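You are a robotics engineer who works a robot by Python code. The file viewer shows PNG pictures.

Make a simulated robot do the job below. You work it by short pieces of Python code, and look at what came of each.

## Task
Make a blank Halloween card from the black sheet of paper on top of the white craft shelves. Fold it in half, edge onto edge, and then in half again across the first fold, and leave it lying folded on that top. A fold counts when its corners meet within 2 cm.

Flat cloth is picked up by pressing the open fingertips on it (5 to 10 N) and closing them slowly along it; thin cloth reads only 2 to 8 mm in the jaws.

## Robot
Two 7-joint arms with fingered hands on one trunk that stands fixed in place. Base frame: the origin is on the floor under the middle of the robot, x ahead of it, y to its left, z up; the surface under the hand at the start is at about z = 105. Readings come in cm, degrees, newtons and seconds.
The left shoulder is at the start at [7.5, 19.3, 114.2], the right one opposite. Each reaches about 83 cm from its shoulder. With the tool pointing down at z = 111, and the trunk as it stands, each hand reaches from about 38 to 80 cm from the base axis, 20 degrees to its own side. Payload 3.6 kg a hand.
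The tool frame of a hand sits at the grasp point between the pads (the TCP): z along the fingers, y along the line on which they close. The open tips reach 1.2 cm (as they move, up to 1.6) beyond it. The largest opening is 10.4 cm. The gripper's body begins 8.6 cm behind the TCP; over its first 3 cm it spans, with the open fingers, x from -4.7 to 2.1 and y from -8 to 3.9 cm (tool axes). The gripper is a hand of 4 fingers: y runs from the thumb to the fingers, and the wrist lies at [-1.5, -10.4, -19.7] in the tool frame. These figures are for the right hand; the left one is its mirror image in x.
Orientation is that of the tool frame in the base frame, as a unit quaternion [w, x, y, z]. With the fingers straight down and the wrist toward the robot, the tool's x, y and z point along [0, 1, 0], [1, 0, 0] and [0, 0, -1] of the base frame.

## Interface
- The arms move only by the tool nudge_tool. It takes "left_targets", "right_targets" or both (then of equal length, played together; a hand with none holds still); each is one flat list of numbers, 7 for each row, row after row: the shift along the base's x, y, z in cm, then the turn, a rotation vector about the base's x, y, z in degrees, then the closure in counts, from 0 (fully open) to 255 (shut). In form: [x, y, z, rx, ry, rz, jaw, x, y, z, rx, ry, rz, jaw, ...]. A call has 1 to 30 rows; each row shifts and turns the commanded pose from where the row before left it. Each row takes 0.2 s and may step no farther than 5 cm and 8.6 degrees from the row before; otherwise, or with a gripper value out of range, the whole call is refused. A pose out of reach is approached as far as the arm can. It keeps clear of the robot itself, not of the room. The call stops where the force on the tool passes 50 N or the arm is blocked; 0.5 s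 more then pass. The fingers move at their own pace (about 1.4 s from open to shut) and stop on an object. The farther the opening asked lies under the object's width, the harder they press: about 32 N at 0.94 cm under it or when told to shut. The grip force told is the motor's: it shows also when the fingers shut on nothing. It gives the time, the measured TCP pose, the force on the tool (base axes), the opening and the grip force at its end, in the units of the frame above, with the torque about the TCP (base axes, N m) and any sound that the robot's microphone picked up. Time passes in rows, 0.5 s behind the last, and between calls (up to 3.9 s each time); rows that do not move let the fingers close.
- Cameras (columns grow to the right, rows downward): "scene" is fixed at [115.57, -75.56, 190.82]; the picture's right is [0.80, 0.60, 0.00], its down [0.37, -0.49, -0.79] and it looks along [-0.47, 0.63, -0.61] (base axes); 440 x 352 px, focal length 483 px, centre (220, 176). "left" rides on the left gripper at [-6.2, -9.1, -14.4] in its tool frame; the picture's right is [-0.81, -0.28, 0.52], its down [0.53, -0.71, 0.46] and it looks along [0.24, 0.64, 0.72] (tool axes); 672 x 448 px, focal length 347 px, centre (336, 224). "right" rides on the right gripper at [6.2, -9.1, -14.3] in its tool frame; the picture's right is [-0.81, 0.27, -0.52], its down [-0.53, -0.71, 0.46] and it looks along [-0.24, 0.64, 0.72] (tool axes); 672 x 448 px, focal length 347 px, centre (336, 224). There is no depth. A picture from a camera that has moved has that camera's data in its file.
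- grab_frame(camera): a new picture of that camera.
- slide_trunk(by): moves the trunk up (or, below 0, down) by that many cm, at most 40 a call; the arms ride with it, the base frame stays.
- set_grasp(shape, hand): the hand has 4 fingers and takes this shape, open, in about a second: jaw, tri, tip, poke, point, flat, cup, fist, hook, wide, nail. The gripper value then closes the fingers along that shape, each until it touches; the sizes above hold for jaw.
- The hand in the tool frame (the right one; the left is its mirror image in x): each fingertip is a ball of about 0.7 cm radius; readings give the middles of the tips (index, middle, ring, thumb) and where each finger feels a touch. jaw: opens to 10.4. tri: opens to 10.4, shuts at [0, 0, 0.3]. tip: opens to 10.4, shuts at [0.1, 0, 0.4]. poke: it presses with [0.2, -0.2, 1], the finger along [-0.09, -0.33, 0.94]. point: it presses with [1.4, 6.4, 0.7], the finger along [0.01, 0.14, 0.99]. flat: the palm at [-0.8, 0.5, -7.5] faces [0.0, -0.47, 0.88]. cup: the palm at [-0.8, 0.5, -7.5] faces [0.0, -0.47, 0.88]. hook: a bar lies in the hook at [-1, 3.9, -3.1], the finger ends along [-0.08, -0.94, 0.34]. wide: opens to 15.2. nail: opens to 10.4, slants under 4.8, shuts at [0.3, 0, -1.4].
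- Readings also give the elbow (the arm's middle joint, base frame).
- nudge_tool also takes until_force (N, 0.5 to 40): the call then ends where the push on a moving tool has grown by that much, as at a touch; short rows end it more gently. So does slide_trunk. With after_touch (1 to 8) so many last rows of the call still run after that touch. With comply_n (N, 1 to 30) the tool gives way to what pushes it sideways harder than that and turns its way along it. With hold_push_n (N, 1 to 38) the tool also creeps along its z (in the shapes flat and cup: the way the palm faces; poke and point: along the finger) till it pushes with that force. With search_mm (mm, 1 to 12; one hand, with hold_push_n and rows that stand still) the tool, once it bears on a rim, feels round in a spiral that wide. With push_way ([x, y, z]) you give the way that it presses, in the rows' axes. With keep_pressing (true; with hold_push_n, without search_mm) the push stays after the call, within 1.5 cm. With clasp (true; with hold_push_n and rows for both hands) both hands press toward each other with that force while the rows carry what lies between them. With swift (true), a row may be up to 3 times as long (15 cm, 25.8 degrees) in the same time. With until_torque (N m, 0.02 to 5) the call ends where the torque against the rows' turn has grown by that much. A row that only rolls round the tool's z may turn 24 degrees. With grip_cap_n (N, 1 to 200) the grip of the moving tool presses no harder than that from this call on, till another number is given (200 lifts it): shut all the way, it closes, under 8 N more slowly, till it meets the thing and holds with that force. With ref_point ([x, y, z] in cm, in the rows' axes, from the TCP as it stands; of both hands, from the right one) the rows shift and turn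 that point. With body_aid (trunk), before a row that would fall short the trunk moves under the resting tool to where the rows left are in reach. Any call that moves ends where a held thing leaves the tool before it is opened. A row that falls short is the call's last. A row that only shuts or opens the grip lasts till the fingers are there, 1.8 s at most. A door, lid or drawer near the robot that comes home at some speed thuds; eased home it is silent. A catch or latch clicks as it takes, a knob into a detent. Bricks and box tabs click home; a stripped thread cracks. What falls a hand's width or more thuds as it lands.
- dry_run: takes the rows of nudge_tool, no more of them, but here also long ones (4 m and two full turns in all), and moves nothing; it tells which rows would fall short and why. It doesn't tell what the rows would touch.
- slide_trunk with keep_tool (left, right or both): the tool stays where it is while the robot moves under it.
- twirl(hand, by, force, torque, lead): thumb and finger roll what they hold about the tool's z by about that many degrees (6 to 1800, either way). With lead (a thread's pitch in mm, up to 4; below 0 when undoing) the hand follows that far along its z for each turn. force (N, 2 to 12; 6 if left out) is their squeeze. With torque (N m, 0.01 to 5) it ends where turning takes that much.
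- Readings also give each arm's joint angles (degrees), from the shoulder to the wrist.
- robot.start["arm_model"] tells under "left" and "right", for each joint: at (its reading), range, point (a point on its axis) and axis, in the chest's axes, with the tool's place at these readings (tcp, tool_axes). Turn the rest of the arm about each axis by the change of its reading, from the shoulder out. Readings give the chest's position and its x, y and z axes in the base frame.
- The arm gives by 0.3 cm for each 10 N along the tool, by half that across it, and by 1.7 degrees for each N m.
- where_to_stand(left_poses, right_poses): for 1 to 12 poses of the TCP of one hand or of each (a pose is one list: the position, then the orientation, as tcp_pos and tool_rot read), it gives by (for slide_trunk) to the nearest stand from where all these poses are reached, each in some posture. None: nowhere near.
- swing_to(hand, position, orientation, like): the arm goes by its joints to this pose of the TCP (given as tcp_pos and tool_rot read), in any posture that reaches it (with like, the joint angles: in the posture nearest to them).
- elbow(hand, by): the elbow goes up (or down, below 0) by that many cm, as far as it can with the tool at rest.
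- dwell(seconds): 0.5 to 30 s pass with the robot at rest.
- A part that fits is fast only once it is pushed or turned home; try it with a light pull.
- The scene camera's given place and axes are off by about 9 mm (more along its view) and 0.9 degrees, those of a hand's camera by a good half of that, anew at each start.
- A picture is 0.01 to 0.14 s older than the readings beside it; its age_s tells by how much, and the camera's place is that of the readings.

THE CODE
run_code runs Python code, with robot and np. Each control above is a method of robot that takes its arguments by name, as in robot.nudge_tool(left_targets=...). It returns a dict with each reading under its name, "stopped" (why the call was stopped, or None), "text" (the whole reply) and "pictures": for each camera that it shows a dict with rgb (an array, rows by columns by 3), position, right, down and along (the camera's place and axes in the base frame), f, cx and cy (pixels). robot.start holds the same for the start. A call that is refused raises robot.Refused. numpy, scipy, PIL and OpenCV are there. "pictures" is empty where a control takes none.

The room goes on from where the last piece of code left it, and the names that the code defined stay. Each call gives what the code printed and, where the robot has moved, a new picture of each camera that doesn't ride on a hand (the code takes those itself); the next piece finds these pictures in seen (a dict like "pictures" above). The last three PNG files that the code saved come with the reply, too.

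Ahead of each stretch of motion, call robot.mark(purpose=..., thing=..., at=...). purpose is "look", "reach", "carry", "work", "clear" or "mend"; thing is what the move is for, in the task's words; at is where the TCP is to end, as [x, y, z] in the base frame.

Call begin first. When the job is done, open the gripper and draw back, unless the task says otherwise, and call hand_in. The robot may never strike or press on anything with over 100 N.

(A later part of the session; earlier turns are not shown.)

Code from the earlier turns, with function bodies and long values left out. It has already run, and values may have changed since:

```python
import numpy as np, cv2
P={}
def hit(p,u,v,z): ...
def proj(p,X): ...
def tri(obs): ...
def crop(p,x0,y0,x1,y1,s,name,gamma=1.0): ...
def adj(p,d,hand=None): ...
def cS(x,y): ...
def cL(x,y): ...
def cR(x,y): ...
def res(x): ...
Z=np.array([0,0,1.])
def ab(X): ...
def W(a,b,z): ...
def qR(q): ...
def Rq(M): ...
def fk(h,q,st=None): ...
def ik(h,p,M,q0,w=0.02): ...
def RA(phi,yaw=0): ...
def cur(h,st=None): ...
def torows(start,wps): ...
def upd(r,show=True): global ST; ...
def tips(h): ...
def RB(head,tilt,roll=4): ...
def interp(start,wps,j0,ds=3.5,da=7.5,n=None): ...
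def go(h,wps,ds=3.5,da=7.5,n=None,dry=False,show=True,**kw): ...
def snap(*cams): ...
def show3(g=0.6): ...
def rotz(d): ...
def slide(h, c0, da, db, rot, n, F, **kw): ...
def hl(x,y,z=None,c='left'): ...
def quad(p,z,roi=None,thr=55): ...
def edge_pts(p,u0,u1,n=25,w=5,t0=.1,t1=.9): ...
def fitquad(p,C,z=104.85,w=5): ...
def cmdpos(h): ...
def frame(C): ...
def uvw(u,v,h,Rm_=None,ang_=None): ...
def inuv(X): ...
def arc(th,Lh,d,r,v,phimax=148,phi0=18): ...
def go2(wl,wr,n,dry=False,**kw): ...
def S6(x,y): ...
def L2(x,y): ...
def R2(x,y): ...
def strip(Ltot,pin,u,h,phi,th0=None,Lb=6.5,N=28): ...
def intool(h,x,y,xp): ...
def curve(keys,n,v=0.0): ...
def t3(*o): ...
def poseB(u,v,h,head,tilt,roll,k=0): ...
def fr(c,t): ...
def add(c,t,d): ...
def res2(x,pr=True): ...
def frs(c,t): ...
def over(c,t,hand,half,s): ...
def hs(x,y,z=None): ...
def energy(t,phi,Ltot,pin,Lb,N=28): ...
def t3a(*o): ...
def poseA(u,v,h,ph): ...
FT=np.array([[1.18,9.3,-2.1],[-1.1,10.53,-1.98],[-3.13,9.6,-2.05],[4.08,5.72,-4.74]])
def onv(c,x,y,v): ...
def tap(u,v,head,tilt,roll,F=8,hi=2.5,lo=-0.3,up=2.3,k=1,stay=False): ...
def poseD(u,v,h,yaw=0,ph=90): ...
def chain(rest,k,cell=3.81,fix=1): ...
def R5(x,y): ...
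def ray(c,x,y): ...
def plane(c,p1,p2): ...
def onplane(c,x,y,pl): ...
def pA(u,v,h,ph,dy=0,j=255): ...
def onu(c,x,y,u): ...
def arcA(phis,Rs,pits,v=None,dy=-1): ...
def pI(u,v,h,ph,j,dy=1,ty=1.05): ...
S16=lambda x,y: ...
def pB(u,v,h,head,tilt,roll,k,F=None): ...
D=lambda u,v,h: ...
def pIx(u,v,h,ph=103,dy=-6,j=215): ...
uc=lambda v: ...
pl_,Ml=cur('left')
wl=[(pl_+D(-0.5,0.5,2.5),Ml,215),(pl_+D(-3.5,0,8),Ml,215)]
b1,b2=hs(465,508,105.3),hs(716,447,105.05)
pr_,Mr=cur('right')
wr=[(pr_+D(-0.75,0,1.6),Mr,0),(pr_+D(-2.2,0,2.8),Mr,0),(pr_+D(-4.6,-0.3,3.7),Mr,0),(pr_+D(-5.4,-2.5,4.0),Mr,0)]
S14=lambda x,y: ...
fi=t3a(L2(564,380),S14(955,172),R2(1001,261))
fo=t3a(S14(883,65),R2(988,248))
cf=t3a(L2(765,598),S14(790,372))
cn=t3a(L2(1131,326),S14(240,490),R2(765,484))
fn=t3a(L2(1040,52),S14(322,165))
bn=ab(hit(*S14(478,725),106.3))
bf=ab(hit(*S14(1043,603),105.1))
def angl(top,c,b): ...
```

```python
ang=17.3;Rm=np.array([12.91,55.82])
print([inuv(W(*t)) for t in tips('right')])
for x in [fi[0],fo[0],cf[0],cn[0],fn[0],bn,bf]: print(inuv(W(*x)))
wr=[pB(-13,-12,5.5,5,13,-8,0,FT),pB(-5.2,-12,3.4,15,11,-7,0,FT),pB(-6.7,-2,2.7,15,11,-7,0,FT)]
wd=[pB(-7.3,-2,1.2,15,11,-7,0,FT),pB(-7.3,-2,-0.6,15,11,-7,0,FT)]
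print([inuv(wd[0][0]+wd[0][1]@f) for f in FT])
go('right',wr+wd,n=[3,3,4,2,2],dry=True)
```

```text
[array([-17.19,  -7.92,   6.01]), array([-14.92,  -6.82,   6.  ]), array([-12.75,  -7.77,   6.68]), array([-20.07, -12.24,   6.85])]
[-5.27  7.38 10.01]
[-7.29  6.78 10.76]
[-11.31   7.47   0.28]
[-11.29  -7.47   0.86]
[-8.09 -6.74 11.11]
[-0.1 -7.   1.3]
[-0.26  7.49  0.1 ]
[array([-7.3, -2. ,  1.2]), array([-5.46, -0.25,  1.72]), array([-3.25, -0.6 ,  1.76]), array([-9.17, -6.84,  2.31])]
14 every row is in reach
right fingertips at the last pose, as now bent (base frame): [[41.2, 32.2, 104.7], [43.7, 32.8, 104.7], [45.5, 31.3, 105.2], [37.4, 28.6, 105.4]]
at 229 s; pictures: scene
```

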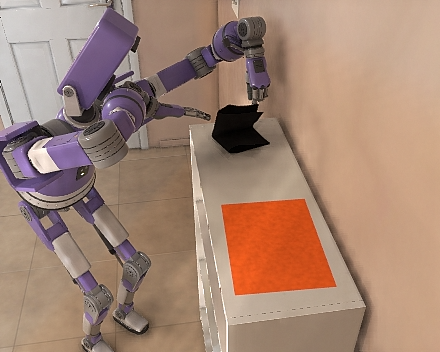

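```python
robot.mark(purpose='mend',thing='black sheet of paper',at=[float(v) for v in wd[0][0]-0.8*Z])
r=go('right',wr,n=[3,3,4],show=False)
r=go('right',wd,n=[2,5],until_force=5)
print([inuv(W(*t)) for t in tips('right')])
show3(0.35)
```

```text
t 234.6 stopped: stopped in row 7 (right hand): the force on the tool changed by as much as was asked; the commanded pose now lies on the row's line, as far along as the tool got
left abz [ -1.38  59.35 114.44] F [-0.21 -0.07 -0.1 ] gap 1.54 grip 0.1 q [150.4, 80.2, -81.8, 90.3, 105.5, -104.8, -18.0]
right abz [ 12.28  45.93 100.46] F [-0.35 -0.78  3.7 ] gap 0.0 grip 0.1 q [129.5, 7.8, -94.5, 106.6, -117.7, 37.2, -143.8]
[array([-7.62, -1.61,  0.67]), array([-5.63, -0.02,  0.76]), array([-3.25, -0.43,  1.14]), array([-9.15, -6.68,  1.18])]
at 235 s; pictures: scene, s.png, l.png, r.png
```

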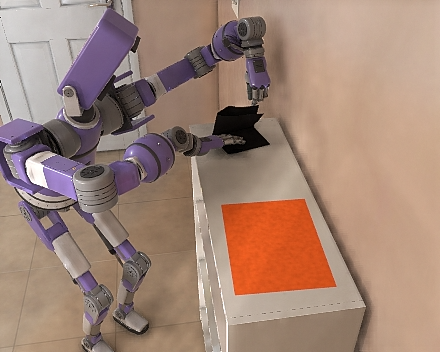

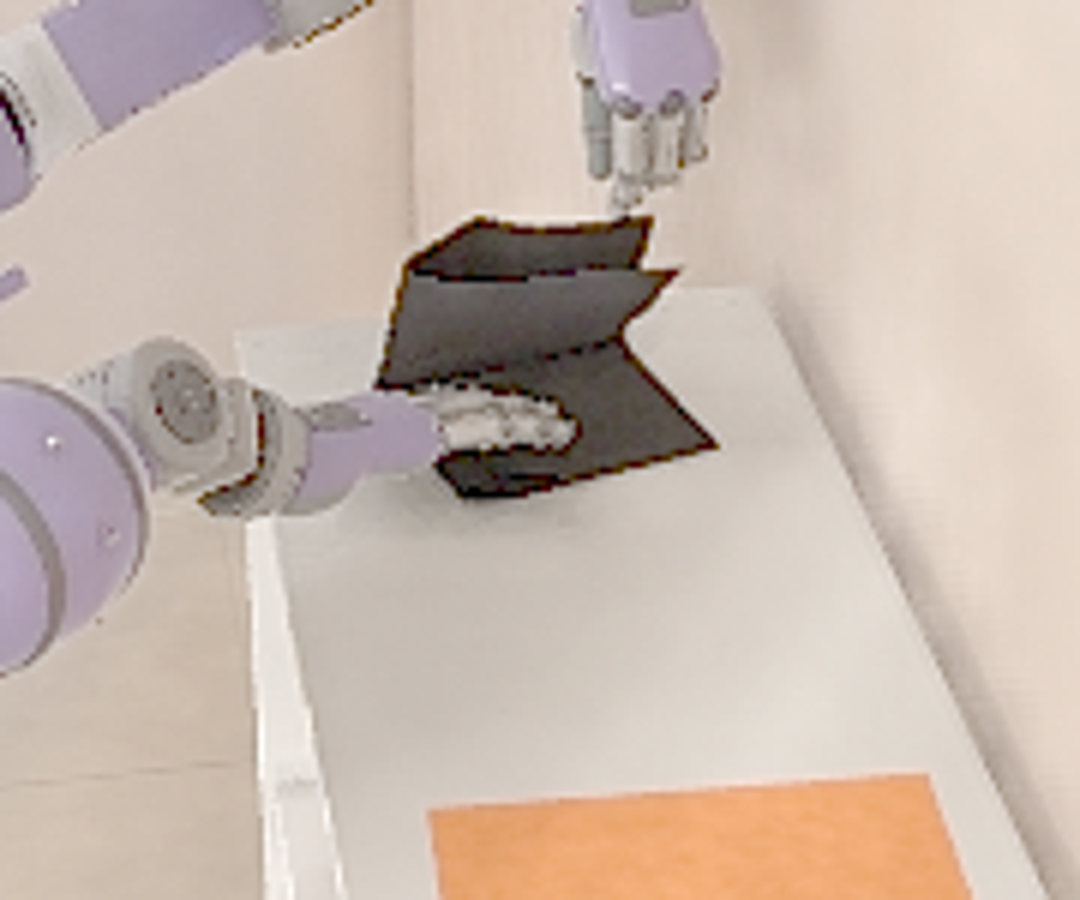

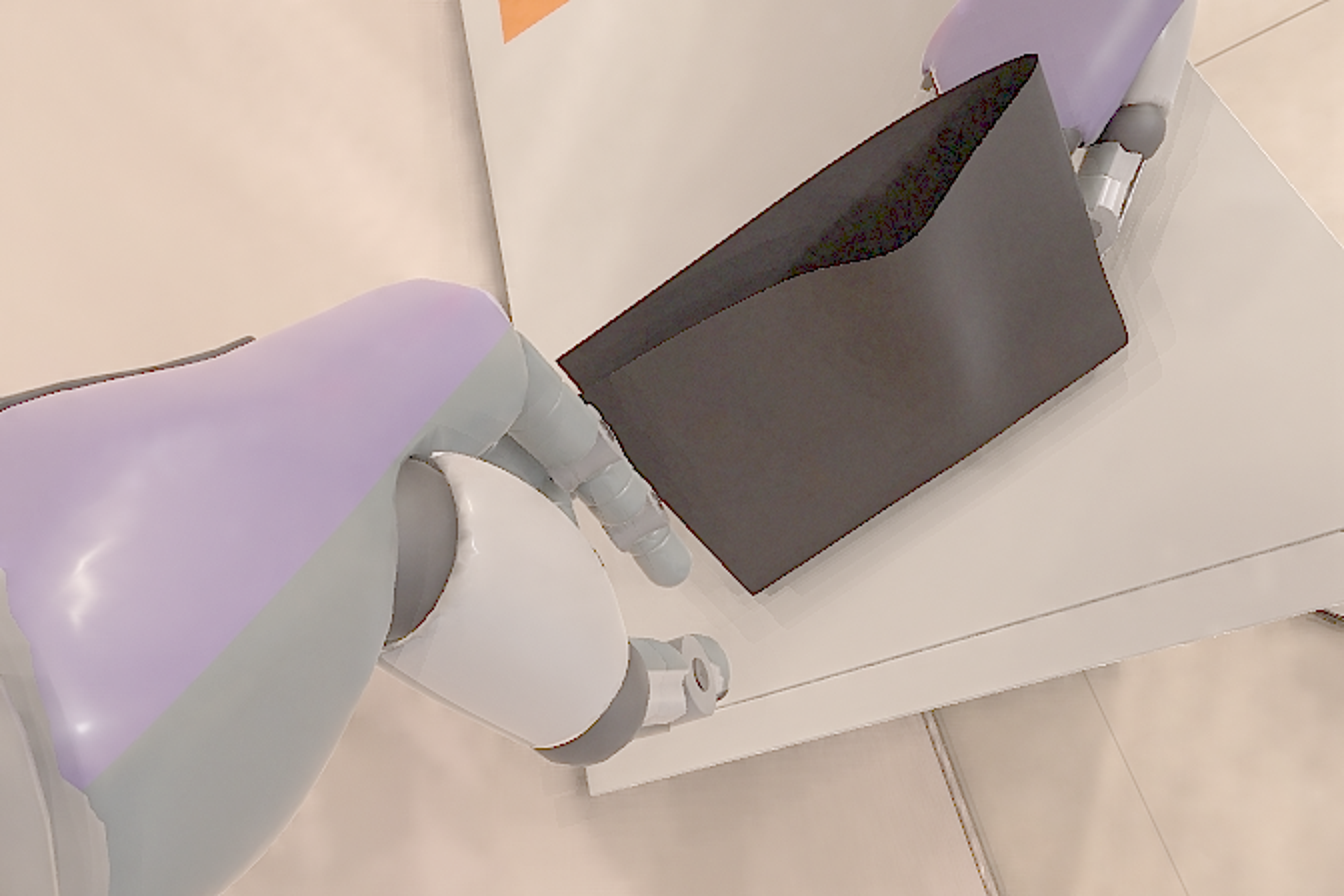

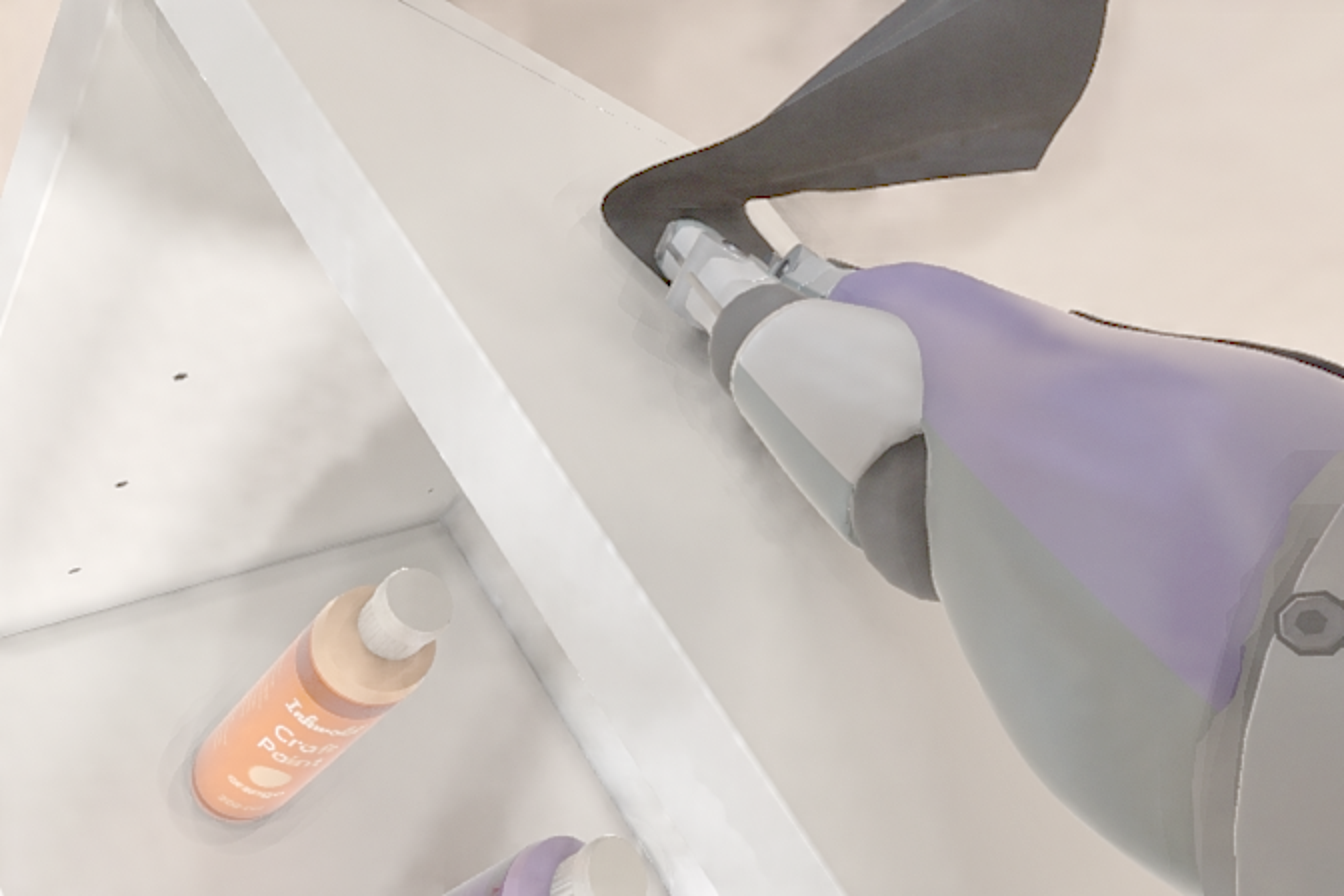

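```python
pts=[(668,286),(640,256),(615,232),(603,215),(602,205),(610,190),(640,173),(700,148),(740,133),(765,120),(800,97),(850,70),(900,45),(990,0)]
pr=np.array([onv('right',x,y,-7.3) for x,y in pts]);print(pr[:,[0,2]].round(2).tolist())
d=np.diff(pr[:,[0,2]],axis=0);print(np.degrees(np.arctan2(d[:,1],d[:,0])).round(),np.cumsum(np.hypot(*d.T)).round(1))
pts=[(778,258),(755,232),(745,208),(750,200),(775,195),(805,191),(860,190),(920,180),(1035,168)]
pr=np.array([onv('right',x,y,7.5) for x,y in pts]);print(pr[:,[0,2]].round(2).tolist())
crop(P['right'],280,0,570,170,5,'r.png',0.3)
```

```text
[[-9.06, 0.34], [-10.03, 0.33], [-10.84, 0.29], [-11.31, 0.35], [-11.48, 0.5], [-11.56, 0.89], [-11.28, 1.67], [-10.63, 3.01], [-10.2, 3.83], [-9.99, 4.37], [-9.78, 5.16], [-9.41, 6.16], [-9.03, 7.08], [-8.41, 8.61]]
[-180. -177.  172.  138.  102.   70.   64.   62.   69.   75.   70.   68.
   68.] [ 1.   1.8  2.3  2.5  2.9  3.7  5.2  6.1  6.7  7.5  8.6  9.6 11.2]
[[-8.13, 0.01], [-9.61, 0.03], [-10.63, 0.4], [-10.71, 0.77], [-10.1, 1.65], [-9.33, 2.63], [-7.79, 4.2], [-6.44, 6.05], [-3.84, 9.18]]
at 235 s; pictures: r.png
```

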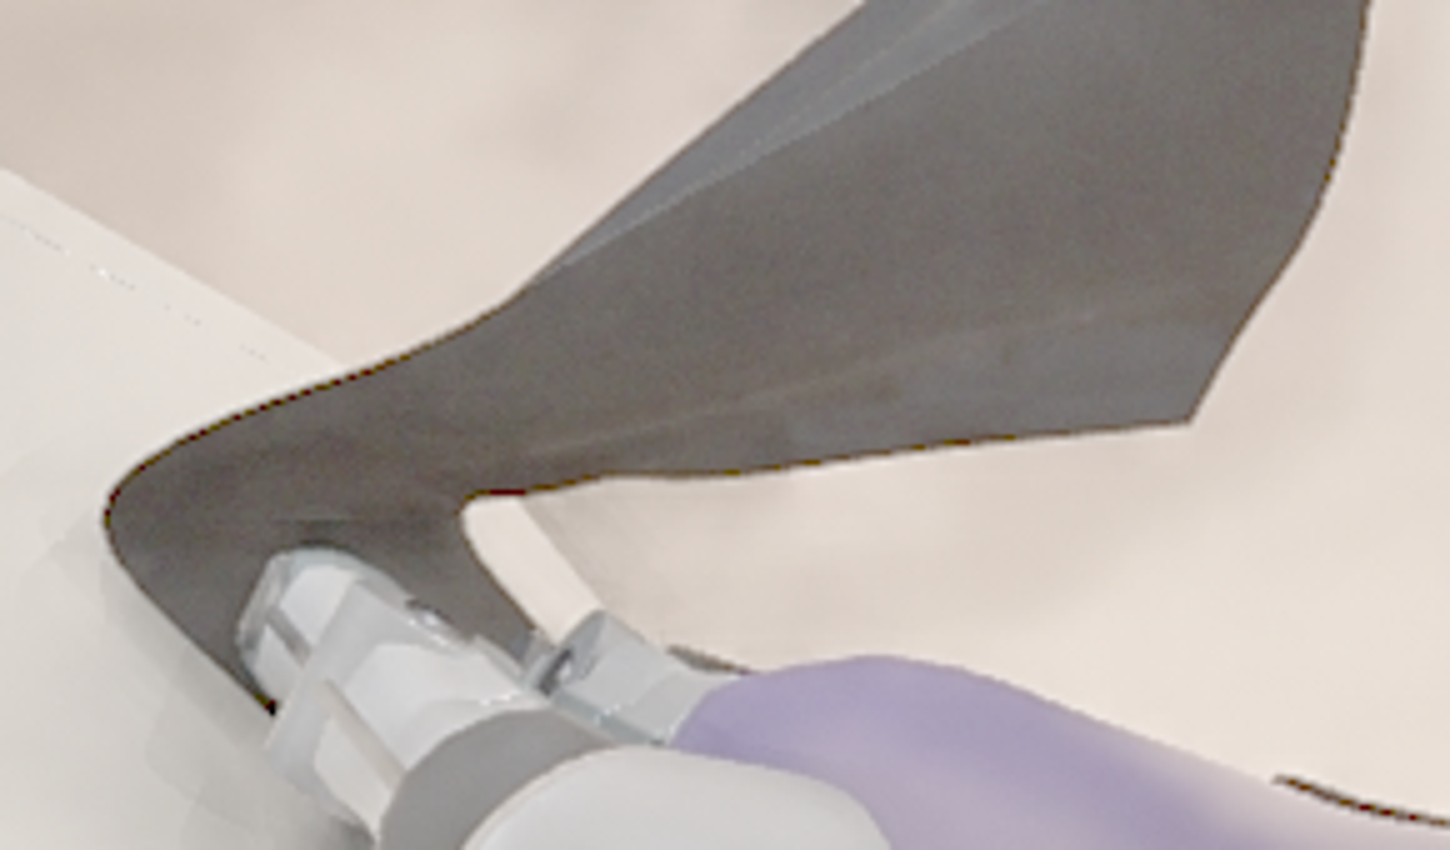

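```python
c_n,c_f=hl(1128,341,105.6),hl(752,595,105.4);print(c_n,c_f,hs(718,446,105.05))
a0=np.degrees(np.arctan2(c_n[0]-c_f[0],c_f[1]-c_n[1]));cm=(c_n+c_f)[:2]/2;print(a0,cm)
p,M=cur('right');c=W(cm[0],cm[1],p[2]);rot=0.5-a0;sh=np.array([2.5,51.8])-cm
wps=[(p,M,0)]*2
for i in range(1,8):
    s=i/7;Rz=rotz(rot*s);wps.append((c+W(*(sh*s),0)+Rz@(p-c),Rz@M,0))
go('right',wps,n=[1]*9,dry=True)
robot.mark(purpose='mend',thing='black sheet of paper',at=[float(v) for v in wps[-1][0]])
r=go('right',wps,n=[1]*9,hold_push_n=8,push_way=[0,0,-1])
show3(0.35)
```

```text
[  3.92  45.63 105.6 ] [  0.15  60.42 105.4 ] [ 11.08  62.8  105.05]
14.289269775322161 [ 2.03 53.02]
9 every row is in reach
right fingertips at the last pose, as now bent (base frame): [[39.7, 30.8, 105.4], [42.2, 30.7, 105.5], [43.7, 28.9, 105.9], [35.1, 28.1, 106.0]]
t 237.1 stopped: None
left abz [ -1.37  59.35 114.43] F [ 0.07 -0.92  0.3 ] gap 1.54 grip 0.0 q [150.4, 80.2, -81.8, 90.3, 105.5, -104.8, -18.0]
right abz [ 10.85  42.51 100.39] F [-0.21  1.48  8.8 ] gap 9.58 grip 0.1 q [127.3, 6.0, -91.2, 118.9, -135.8, 58.3, -117.1]
at 237 s; pictures: scene, s.png, l.png, r.png
```

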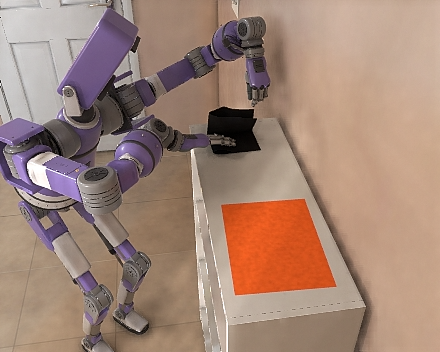

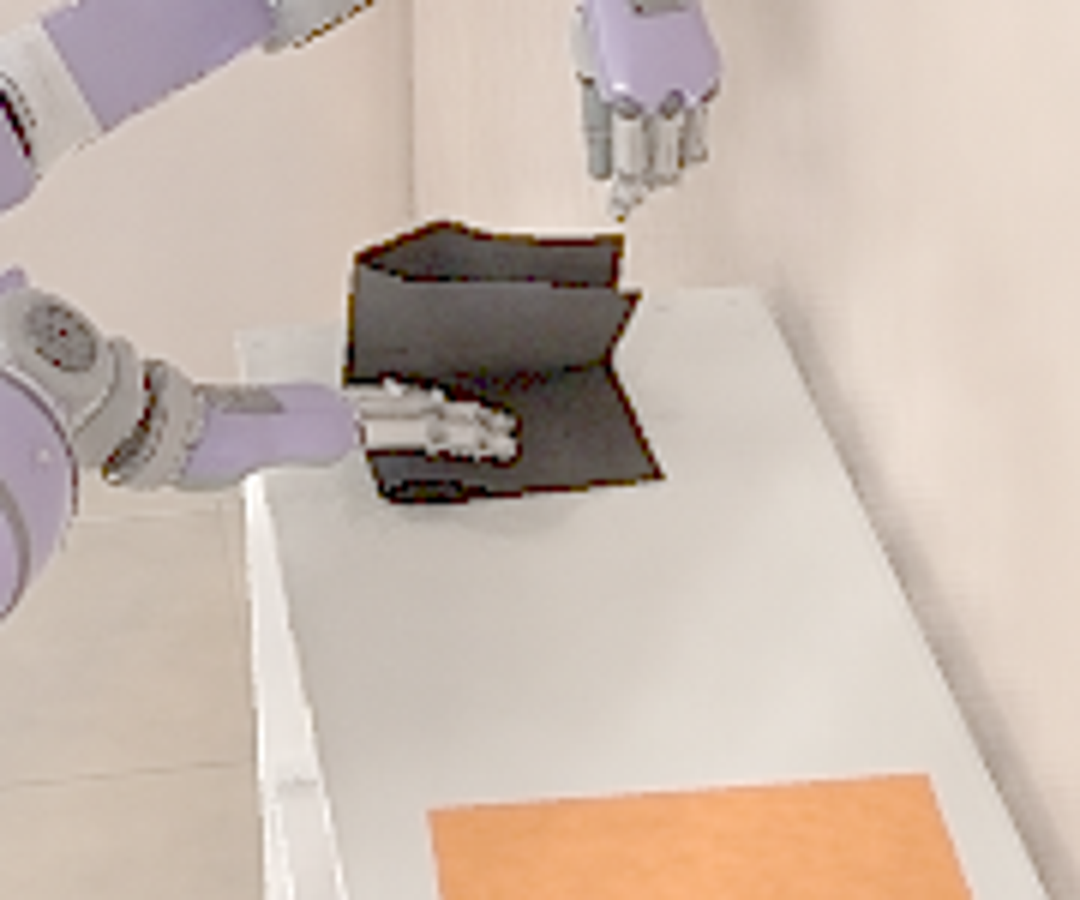

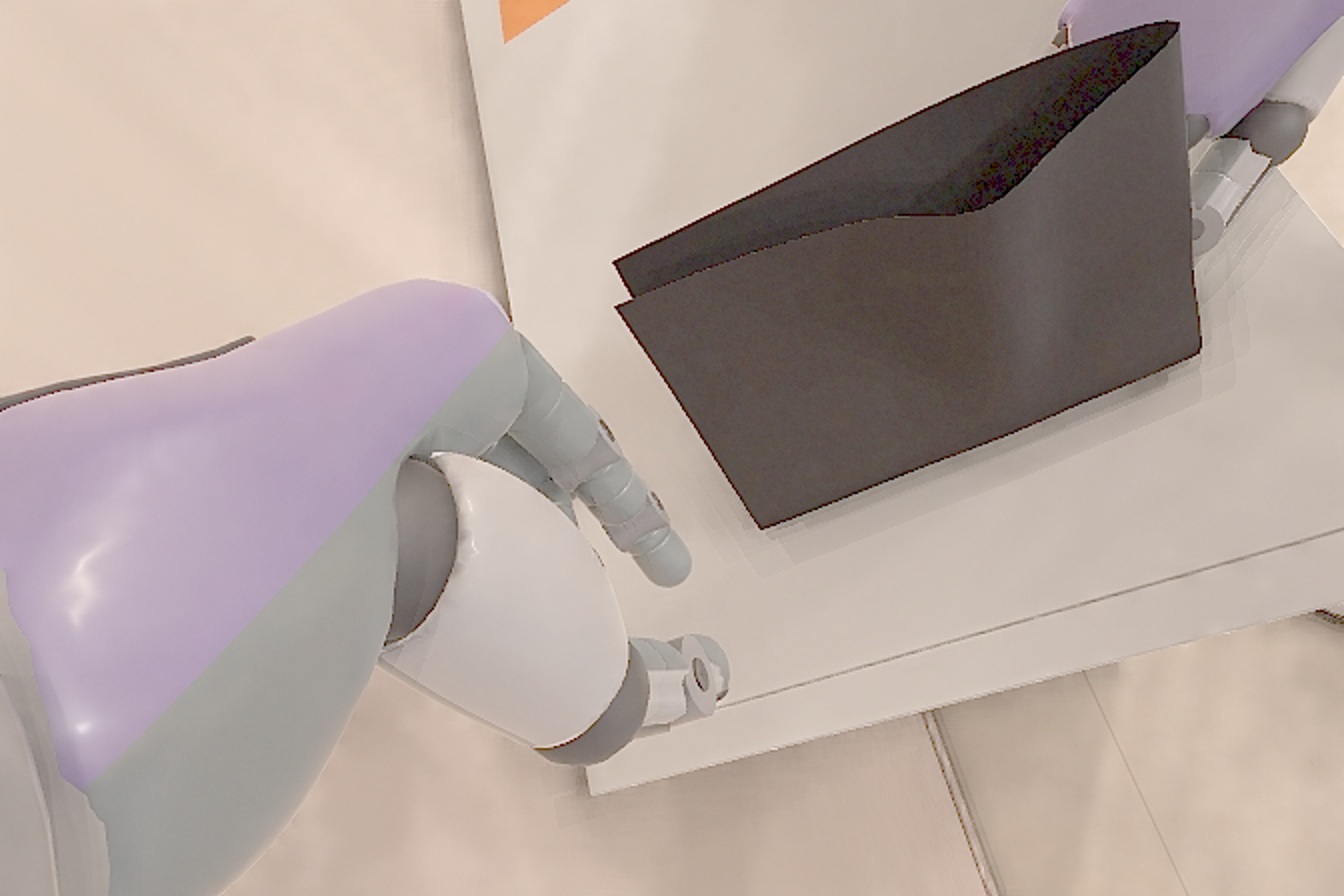

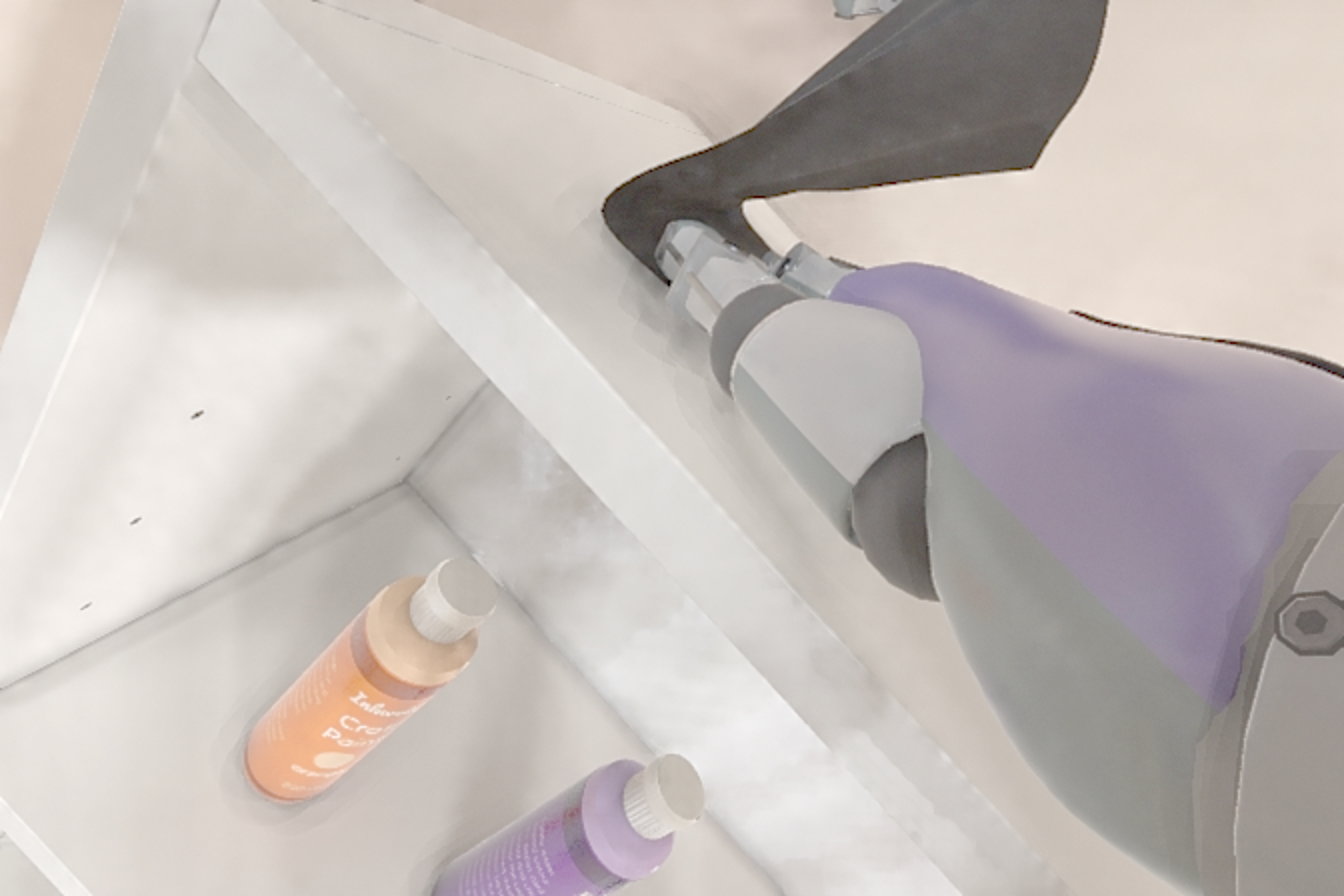

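```python
c_n,c_f=t3a(L2(1201,351),R2(603,208))[0],hl(761,529,105.4);b_f=hs(664,477,105.05);print(c_n,c_f,b_f,hs(380,495,106))
ang=float(np.degrees(np.arctan2(c_n[0]-c_f[0],c_f[1]-c_n[1])));print(ang)
ang=0.8;Rm=np.array([13.6,52.0])
for n_,x in dict(cn=c_n,cf=c_f,bf=b_f).items(): print(n_,inuv(W(*x)))
print('inner far',t3(L2(612,262),R2(1032,168),S6(640,293)),'outer far',t3(L2(614,306),S6(623,236)),'near',t3(L2(1180,23),S6(356,258)),'apex',t3(L2(985,208),S6(445,222)))
print([inuv(W(*t)) for t in tips('right')],[inuv(W(*t)) for t in tips('left')])
```

```text
[  2.75  44.05 105.52] [  2.42  59.34 105.4 ] [ 13.45  59.35 105.05] [ 14.08  44.33 106.  ]
1.2147490500455453
cn [-10.96  -7.8    0.52]
cf [-11.07   7.49   0.4 ]
bf [-0.04  7.35  0.05]
inner far (array([-3.94,  6.83,  9.12]), [array([4.5, 0.1]), array([0.7, 1.2]), array([ 0.7, -0.6])]) outer far (array([-6.79,  6.5 , 10.79]), [array([ 4.1, -1. ]), array([ 0.7, -0.3])]) near (array([-7.17, -7.55, 10.55]), [array([ 1.9, -0.9]), array([0.2, 0.1])]) apex (array([-9.4 , -2.5 , 10.92]), [array([ 2.5, -0.9]), array([0.3, 0. ])])
[array([-7.22, -2.01,  0.68]), array([-5.29, -0.34,  0.76]), array([-2.89, -0.66,  1.12]), array([-8.53, -7.13,  1.18])] [array([-13.4 ,   7.79,   8.78]), array([-14.39,   8.63,  14.06]), array([-14.81,  10.1 ,  14.98]), array([-16.47,   7.38,   9.49])]
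at 237 s; pictures: none, as the robot has not moved
```

```python
UH=-11.45;V=-1.6
def onarc(R,phi,ph=None,j=255,v=None,uh=None,dy=0,h0=0.1):
    uh=UH if uh is None else uh
    return pA(uh-R*np.cos(np.radians(phi)),V if v is None else v,h0+R*np.sin(np.radians(phi)),phi if ph is None else ph,dy,j)
w=[pA(-12.5,7,13.5,106,4,170),pA(-7,1.5,14.6,111,1,110),onarc(13.2,113.5,j=100),onarc(8.3,113.5,j=135)]
go('left',w,n=[2,2,1,3],dry=True)
robot.mark(purpose='mend',thing='black sheet of paper',at=[float(v) for v in w[-1][0]])
r=go('left',w,n=[2,3,2,3])
print([inuv(W(*t)) for t in tips('left')])
show3(0.35)
```

```text
8 every row is in reach
left fingertips at the last pose, as now bent (base frame): [[40.8, 30.4, 112.1], [41.6, 30.8, 117.5], [42.8, 31.9, 118.4], [38.8, 32.3, 113.4]]
t 239.6 stopped: None
left abz [  6.1   50.35 113.07] F [-0.21  0.92  1.1 ] gap 4.99 grip 0.0 q [147.5, 69.5, -81.3, 104.4, 110.6, -106.7, -2.9]
right abz [ 10.85  42.44 100.43] F [ 0.71 -0.57  9.3 ] gap 0.0 grip 0.1 q [127.3, 6.2, -91.1, 119.2, -136.0, 58.3, -117.0]
[array([-4.75, -1.55,  6.43]), array([-5.99, -0.57, 12.49]), array([-5.98,  0.96, 13.41]), array([-10.64,  -1.52,   9.11])]
at 240 s; pictures: scene, s.png, l.png, r.png
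```

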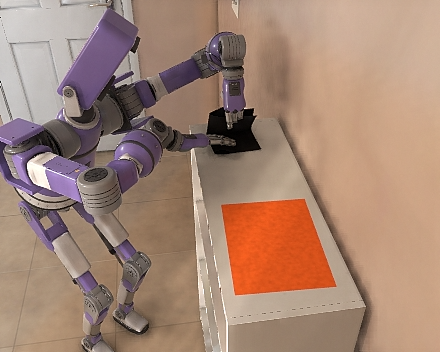

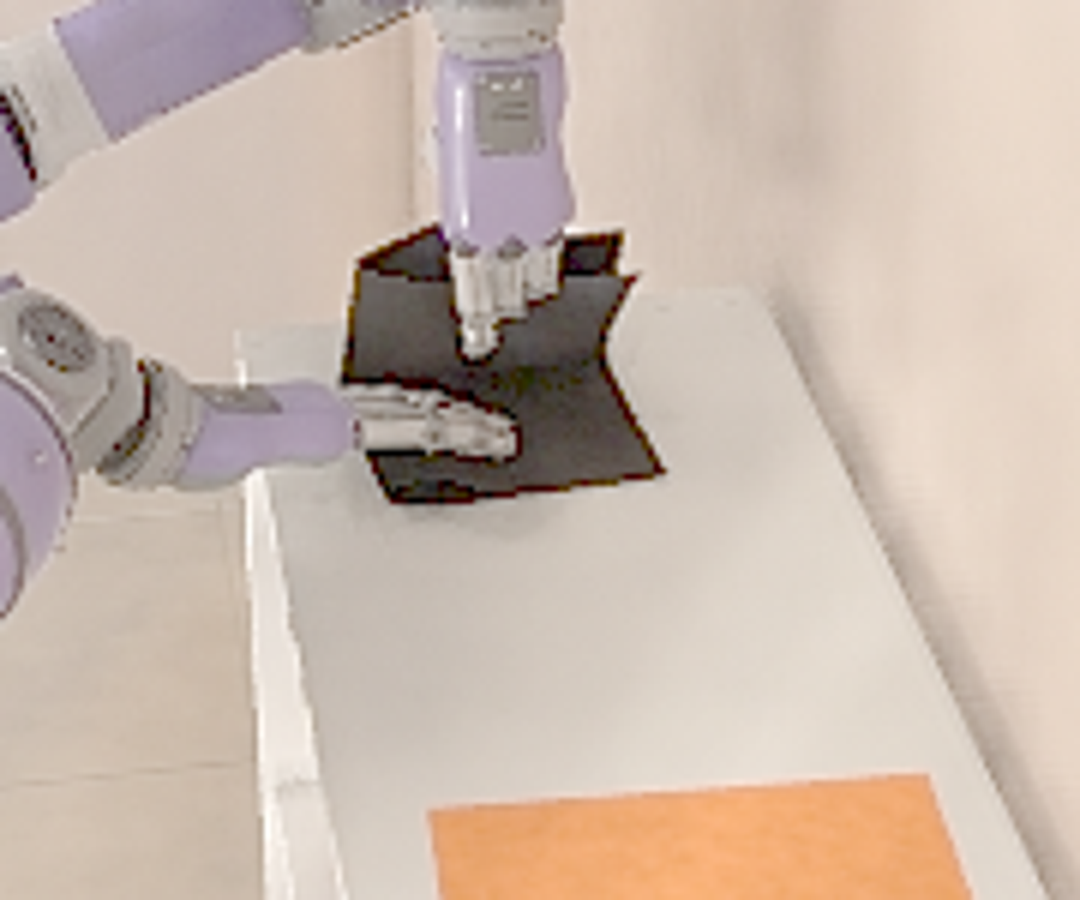

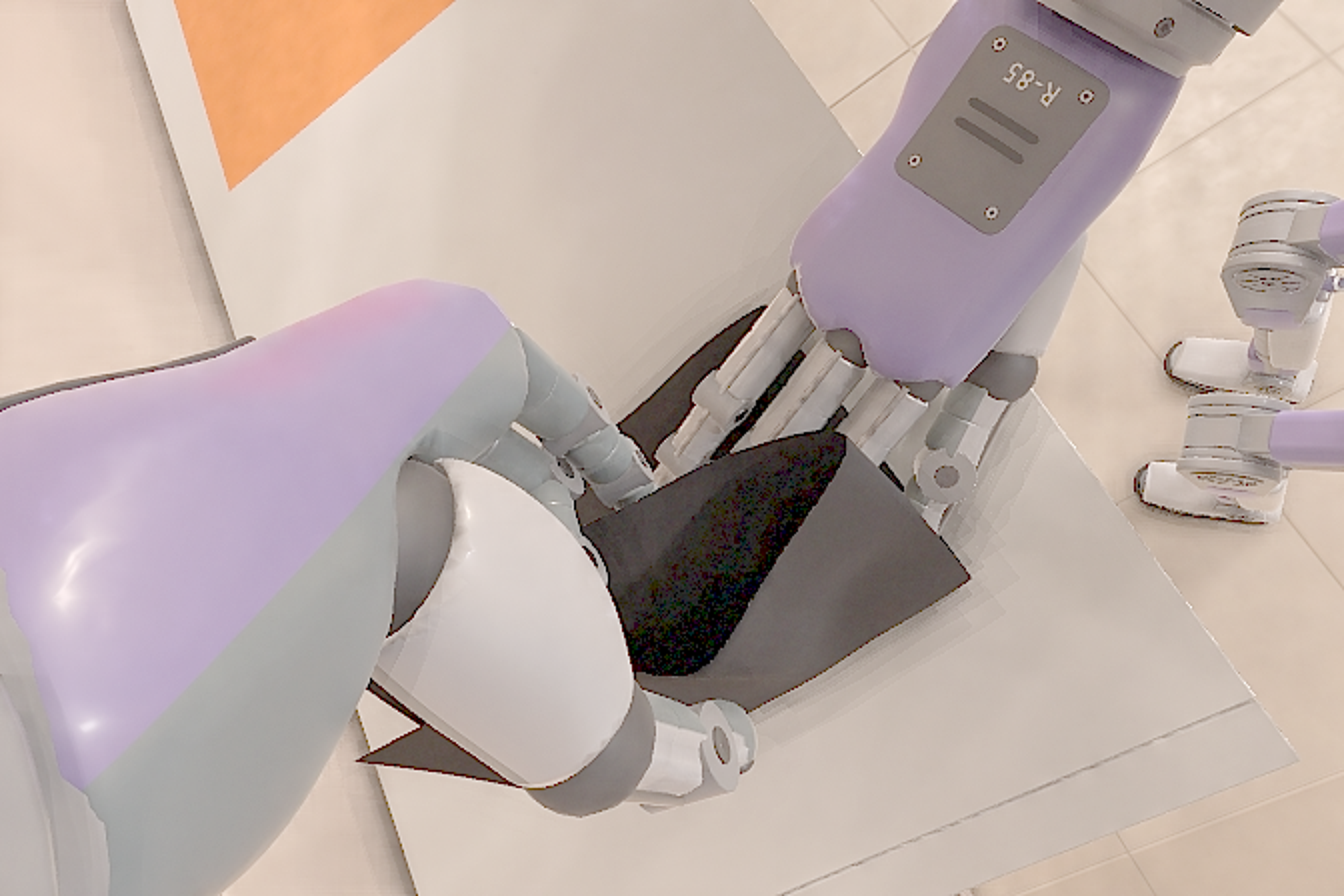

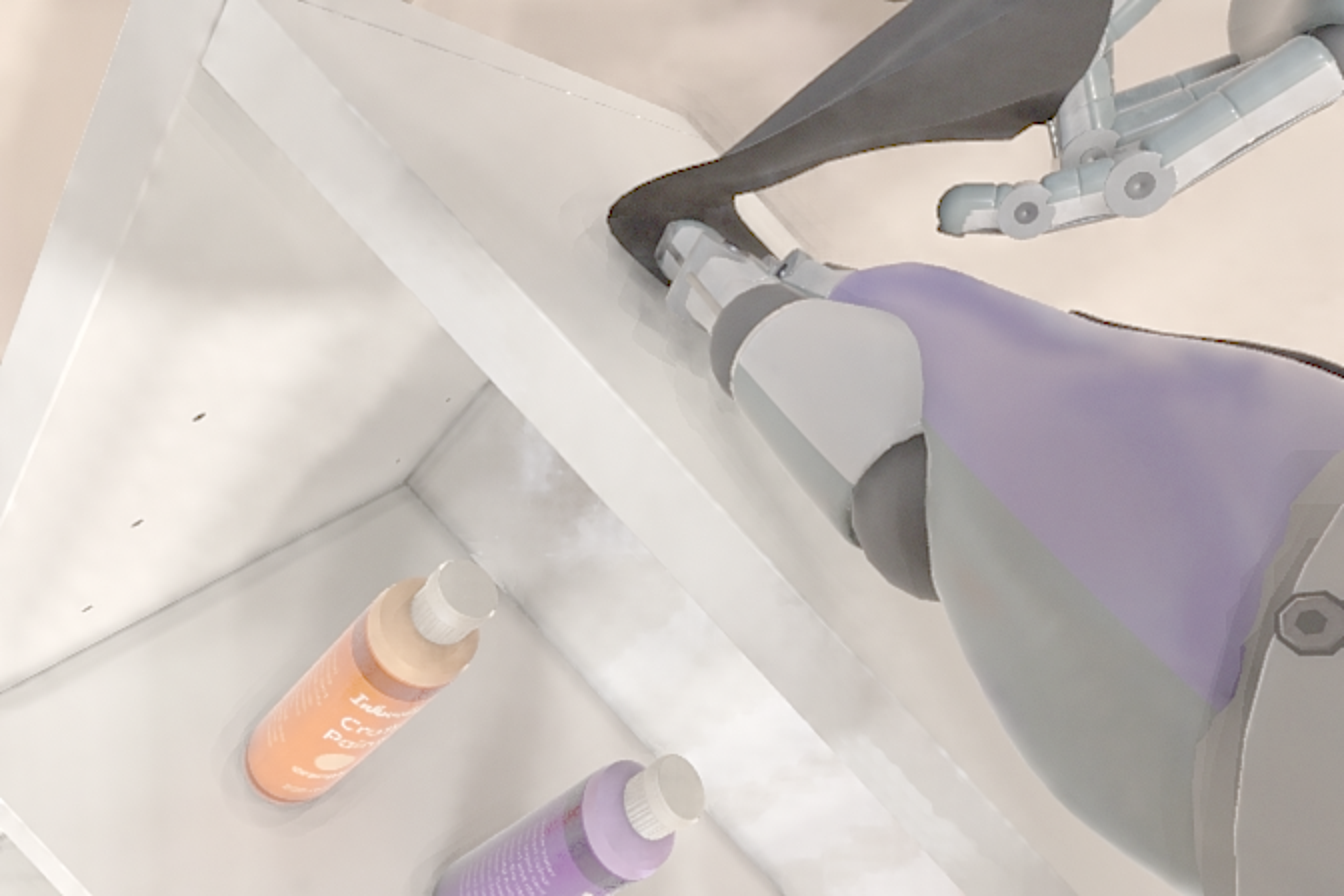

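```python
import inspect
print(Rm,ang,UH,V)
show3()
print([np.round(inuv(t),2) for t in tips('left')]); print([np.round(inuv(t),2) for t in tips('right')])
```

```text
[13.6 52. ] 0.8 -11.45 -1.6
[array([-43.09,  -9.49,   6.43]), array([-44.66,  -9.68,  12.49]), array([-45.74,  -8.59,  13.41]), array([-47.28, -13.64,   9.11])]
[array([-44.37, -11.64,   0.62]), array([-44.32,  -9.1 ,   0.72]), array([-42.34,  -7.63,   1.2 ]), array([-41.73, -16.19,   1.25])]
at 240 s; pictures: s.png, l.png, r.png
```

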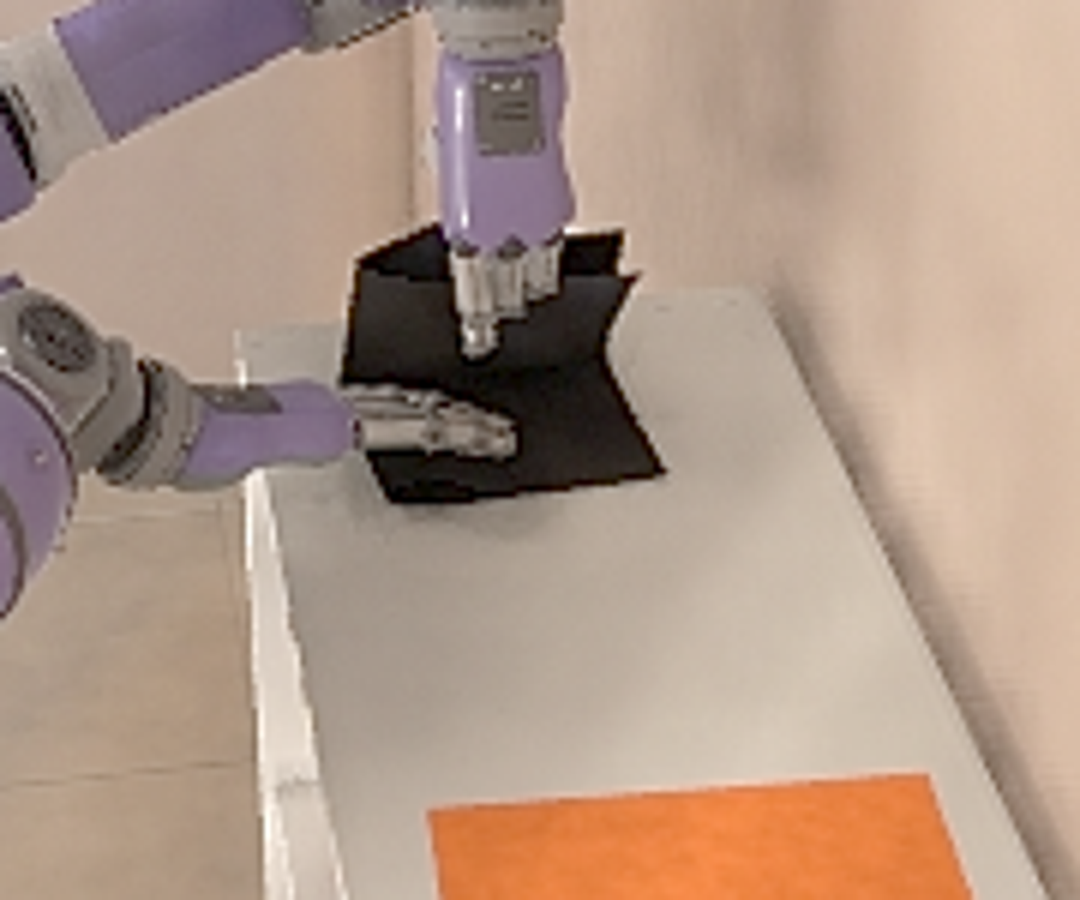

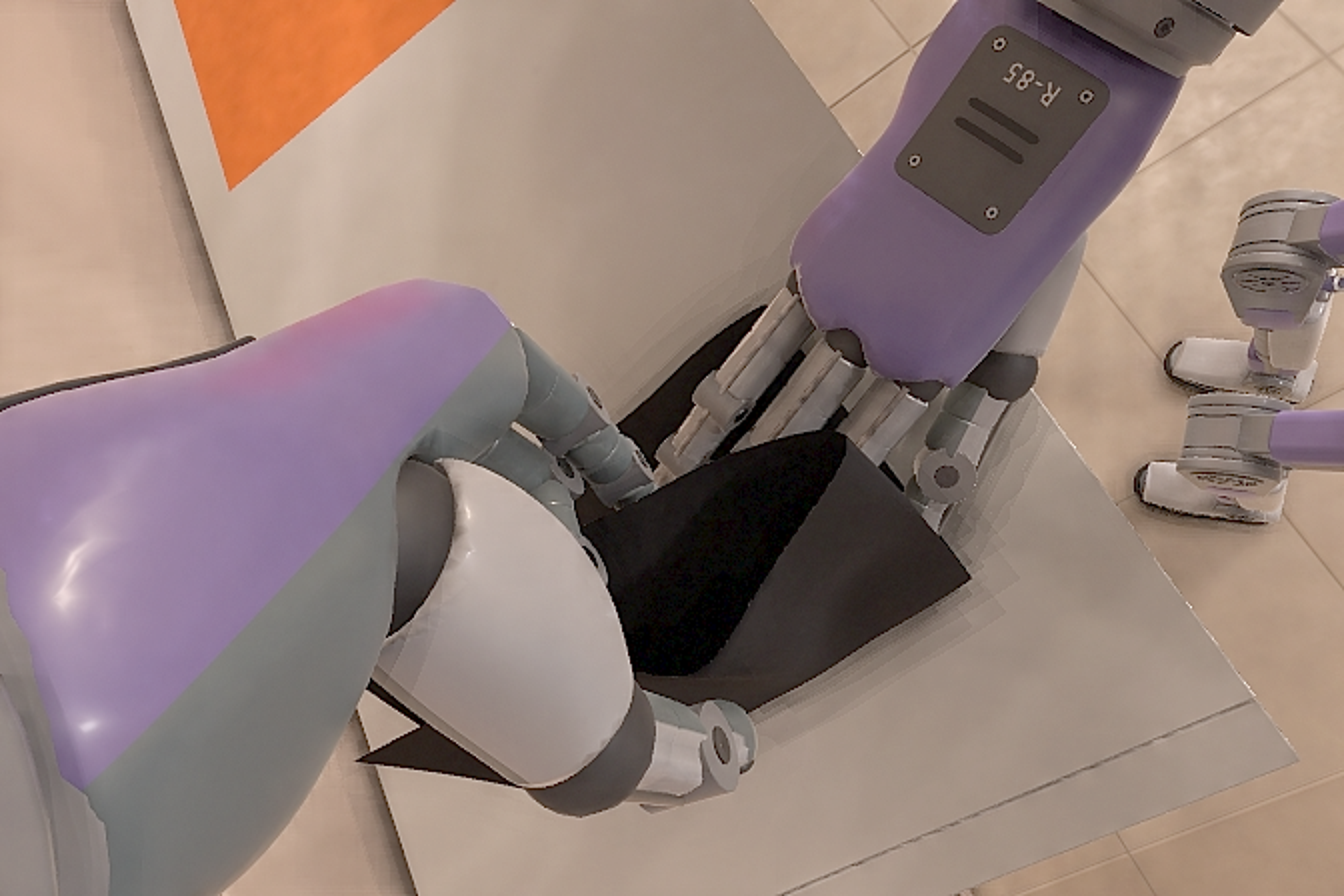

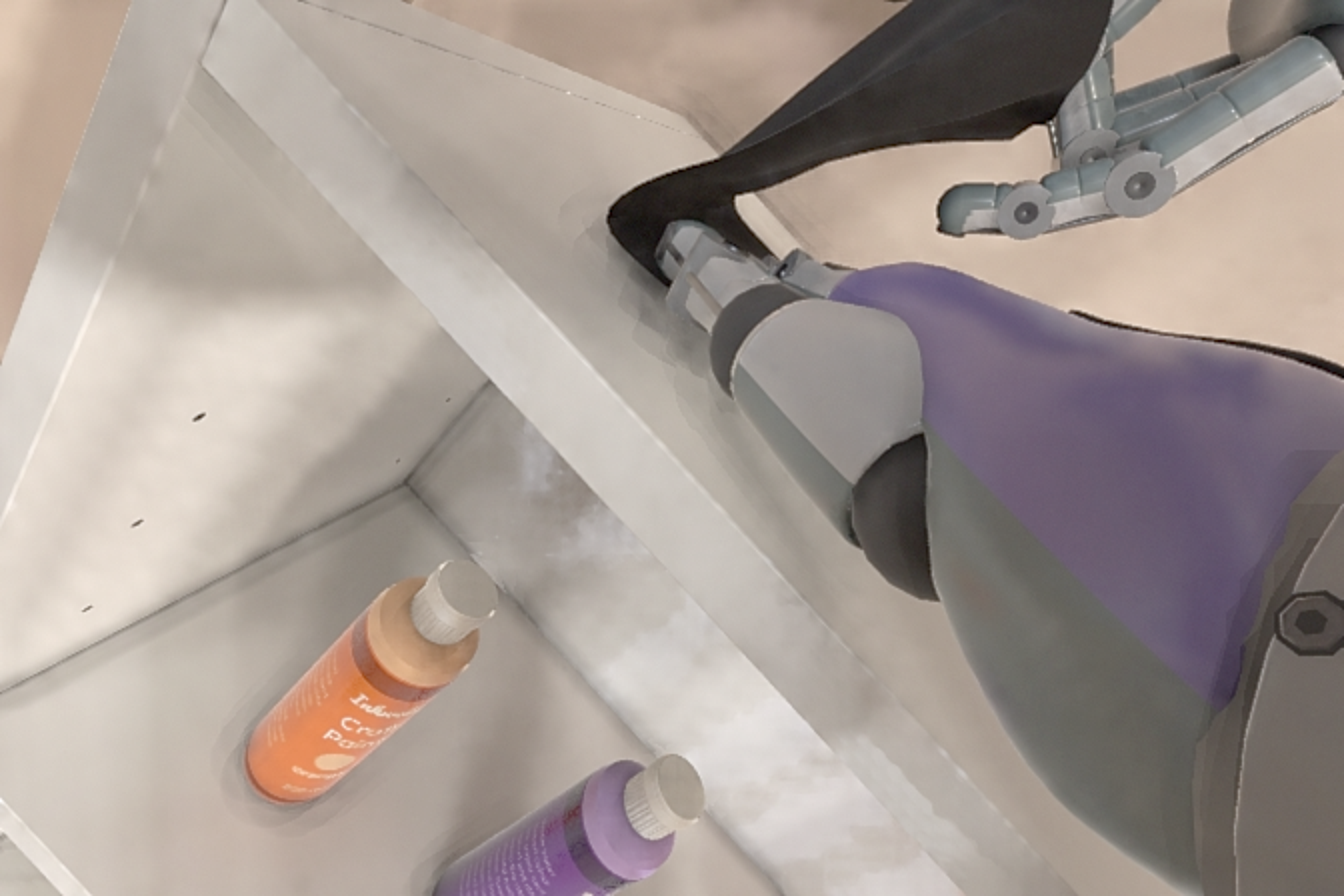

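```python
def tu(h): return np.round([inuv(W(*t)) for t in tips(h)],2)
wp=onarc(8.5,113.5,j=255)
robot.mark(purpose='mend',thing='black sheet of paper',at=[float(x) for x in wp[0]])
r=go('left',[onarc(8.5,113.5,j=175),wp,wp],n=[2,4,3],grip_cap_n=4)
print(r['text'][-900:])
print(tu('left'));print(tu('right'))
show3()
```

```text
t 242.8 stopped: None
left abz [  6.17  50.11 113.35] F [-0.85  0.42 -0.6 ] gap 1.16 grip 4.0 q [147.6, 69.8, -81.0, 104.6, 110.8, -106.6, -2.9]
right abz [ 10.85  42.48 100.39] F [ 0.49 -0.92  9.4 ] gap 0.0 grip 0.1 q [127.2, 6.2, -91.1, 119.3, -136.6, 58.3, -116.8]
74, -0.42, -5.53], [2.51, -0.61, -6.15], [-0.03, -1.05, 0.13]]
left_joint angles: [147.6, 69.8, -81.0, 104.6, 110.8, -106.6, -2.9]
left_elbow: [19.21, 47.72, 120.41]
right_tcp_pos: [37.71, 22.36, 100.39]
right_tool_rot: [0.093, 0.217, 0.96, 0.149]
right_contact_force: [-0.3, -1.0, 9.4]
right_mean force: [0.37, -1.09, 9.06]
right_ft_torque: [0.83, -0.23, 0.03]
right_finger_gap: 0.0
right_grip_force: 0.1
right_shape: flat
right_fingertips: [[1.23, 9.61, -2.38], [-1.16, 10.74, -2.08], [-3.3, 9.66, -2.43], [3.98, 5.72, -4.71]]
right_joint angles: [127.2, 6.2, -91.1, 119.3, -136.6, 58.3, -116.8]
right_elbow: [38.9, -19.64, 117.3]
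left joints allow a turn about the tool's z of: [70.0, -70.0]
trunk travel left (down, up): [-37.0, 16.6]
chest position: [5.82, -0.14, 114.64]
chest axes: [[0.8622, 0.0002, -0.5066], [0.0, 1.0, 0.0005], [0.5066, -0.0004, 0.8622]]
stops so far: 1, the hardest at 93 N
[[-6.83 -1.87  7.83]
 [-5.66 -1.05 13.59]
 [-5.58  0.72 14.24]
 [-8.48 -1.82  8.65]]
[[-7.14 -2.14  0.62]
 [-5.24 -0.31  0.98]
 [-2.87 -0.75  1.2 ]
 [-8.5  -7.23  1.22]]
at 243 s; pictures: scene, s.png, l.png, r.png
```

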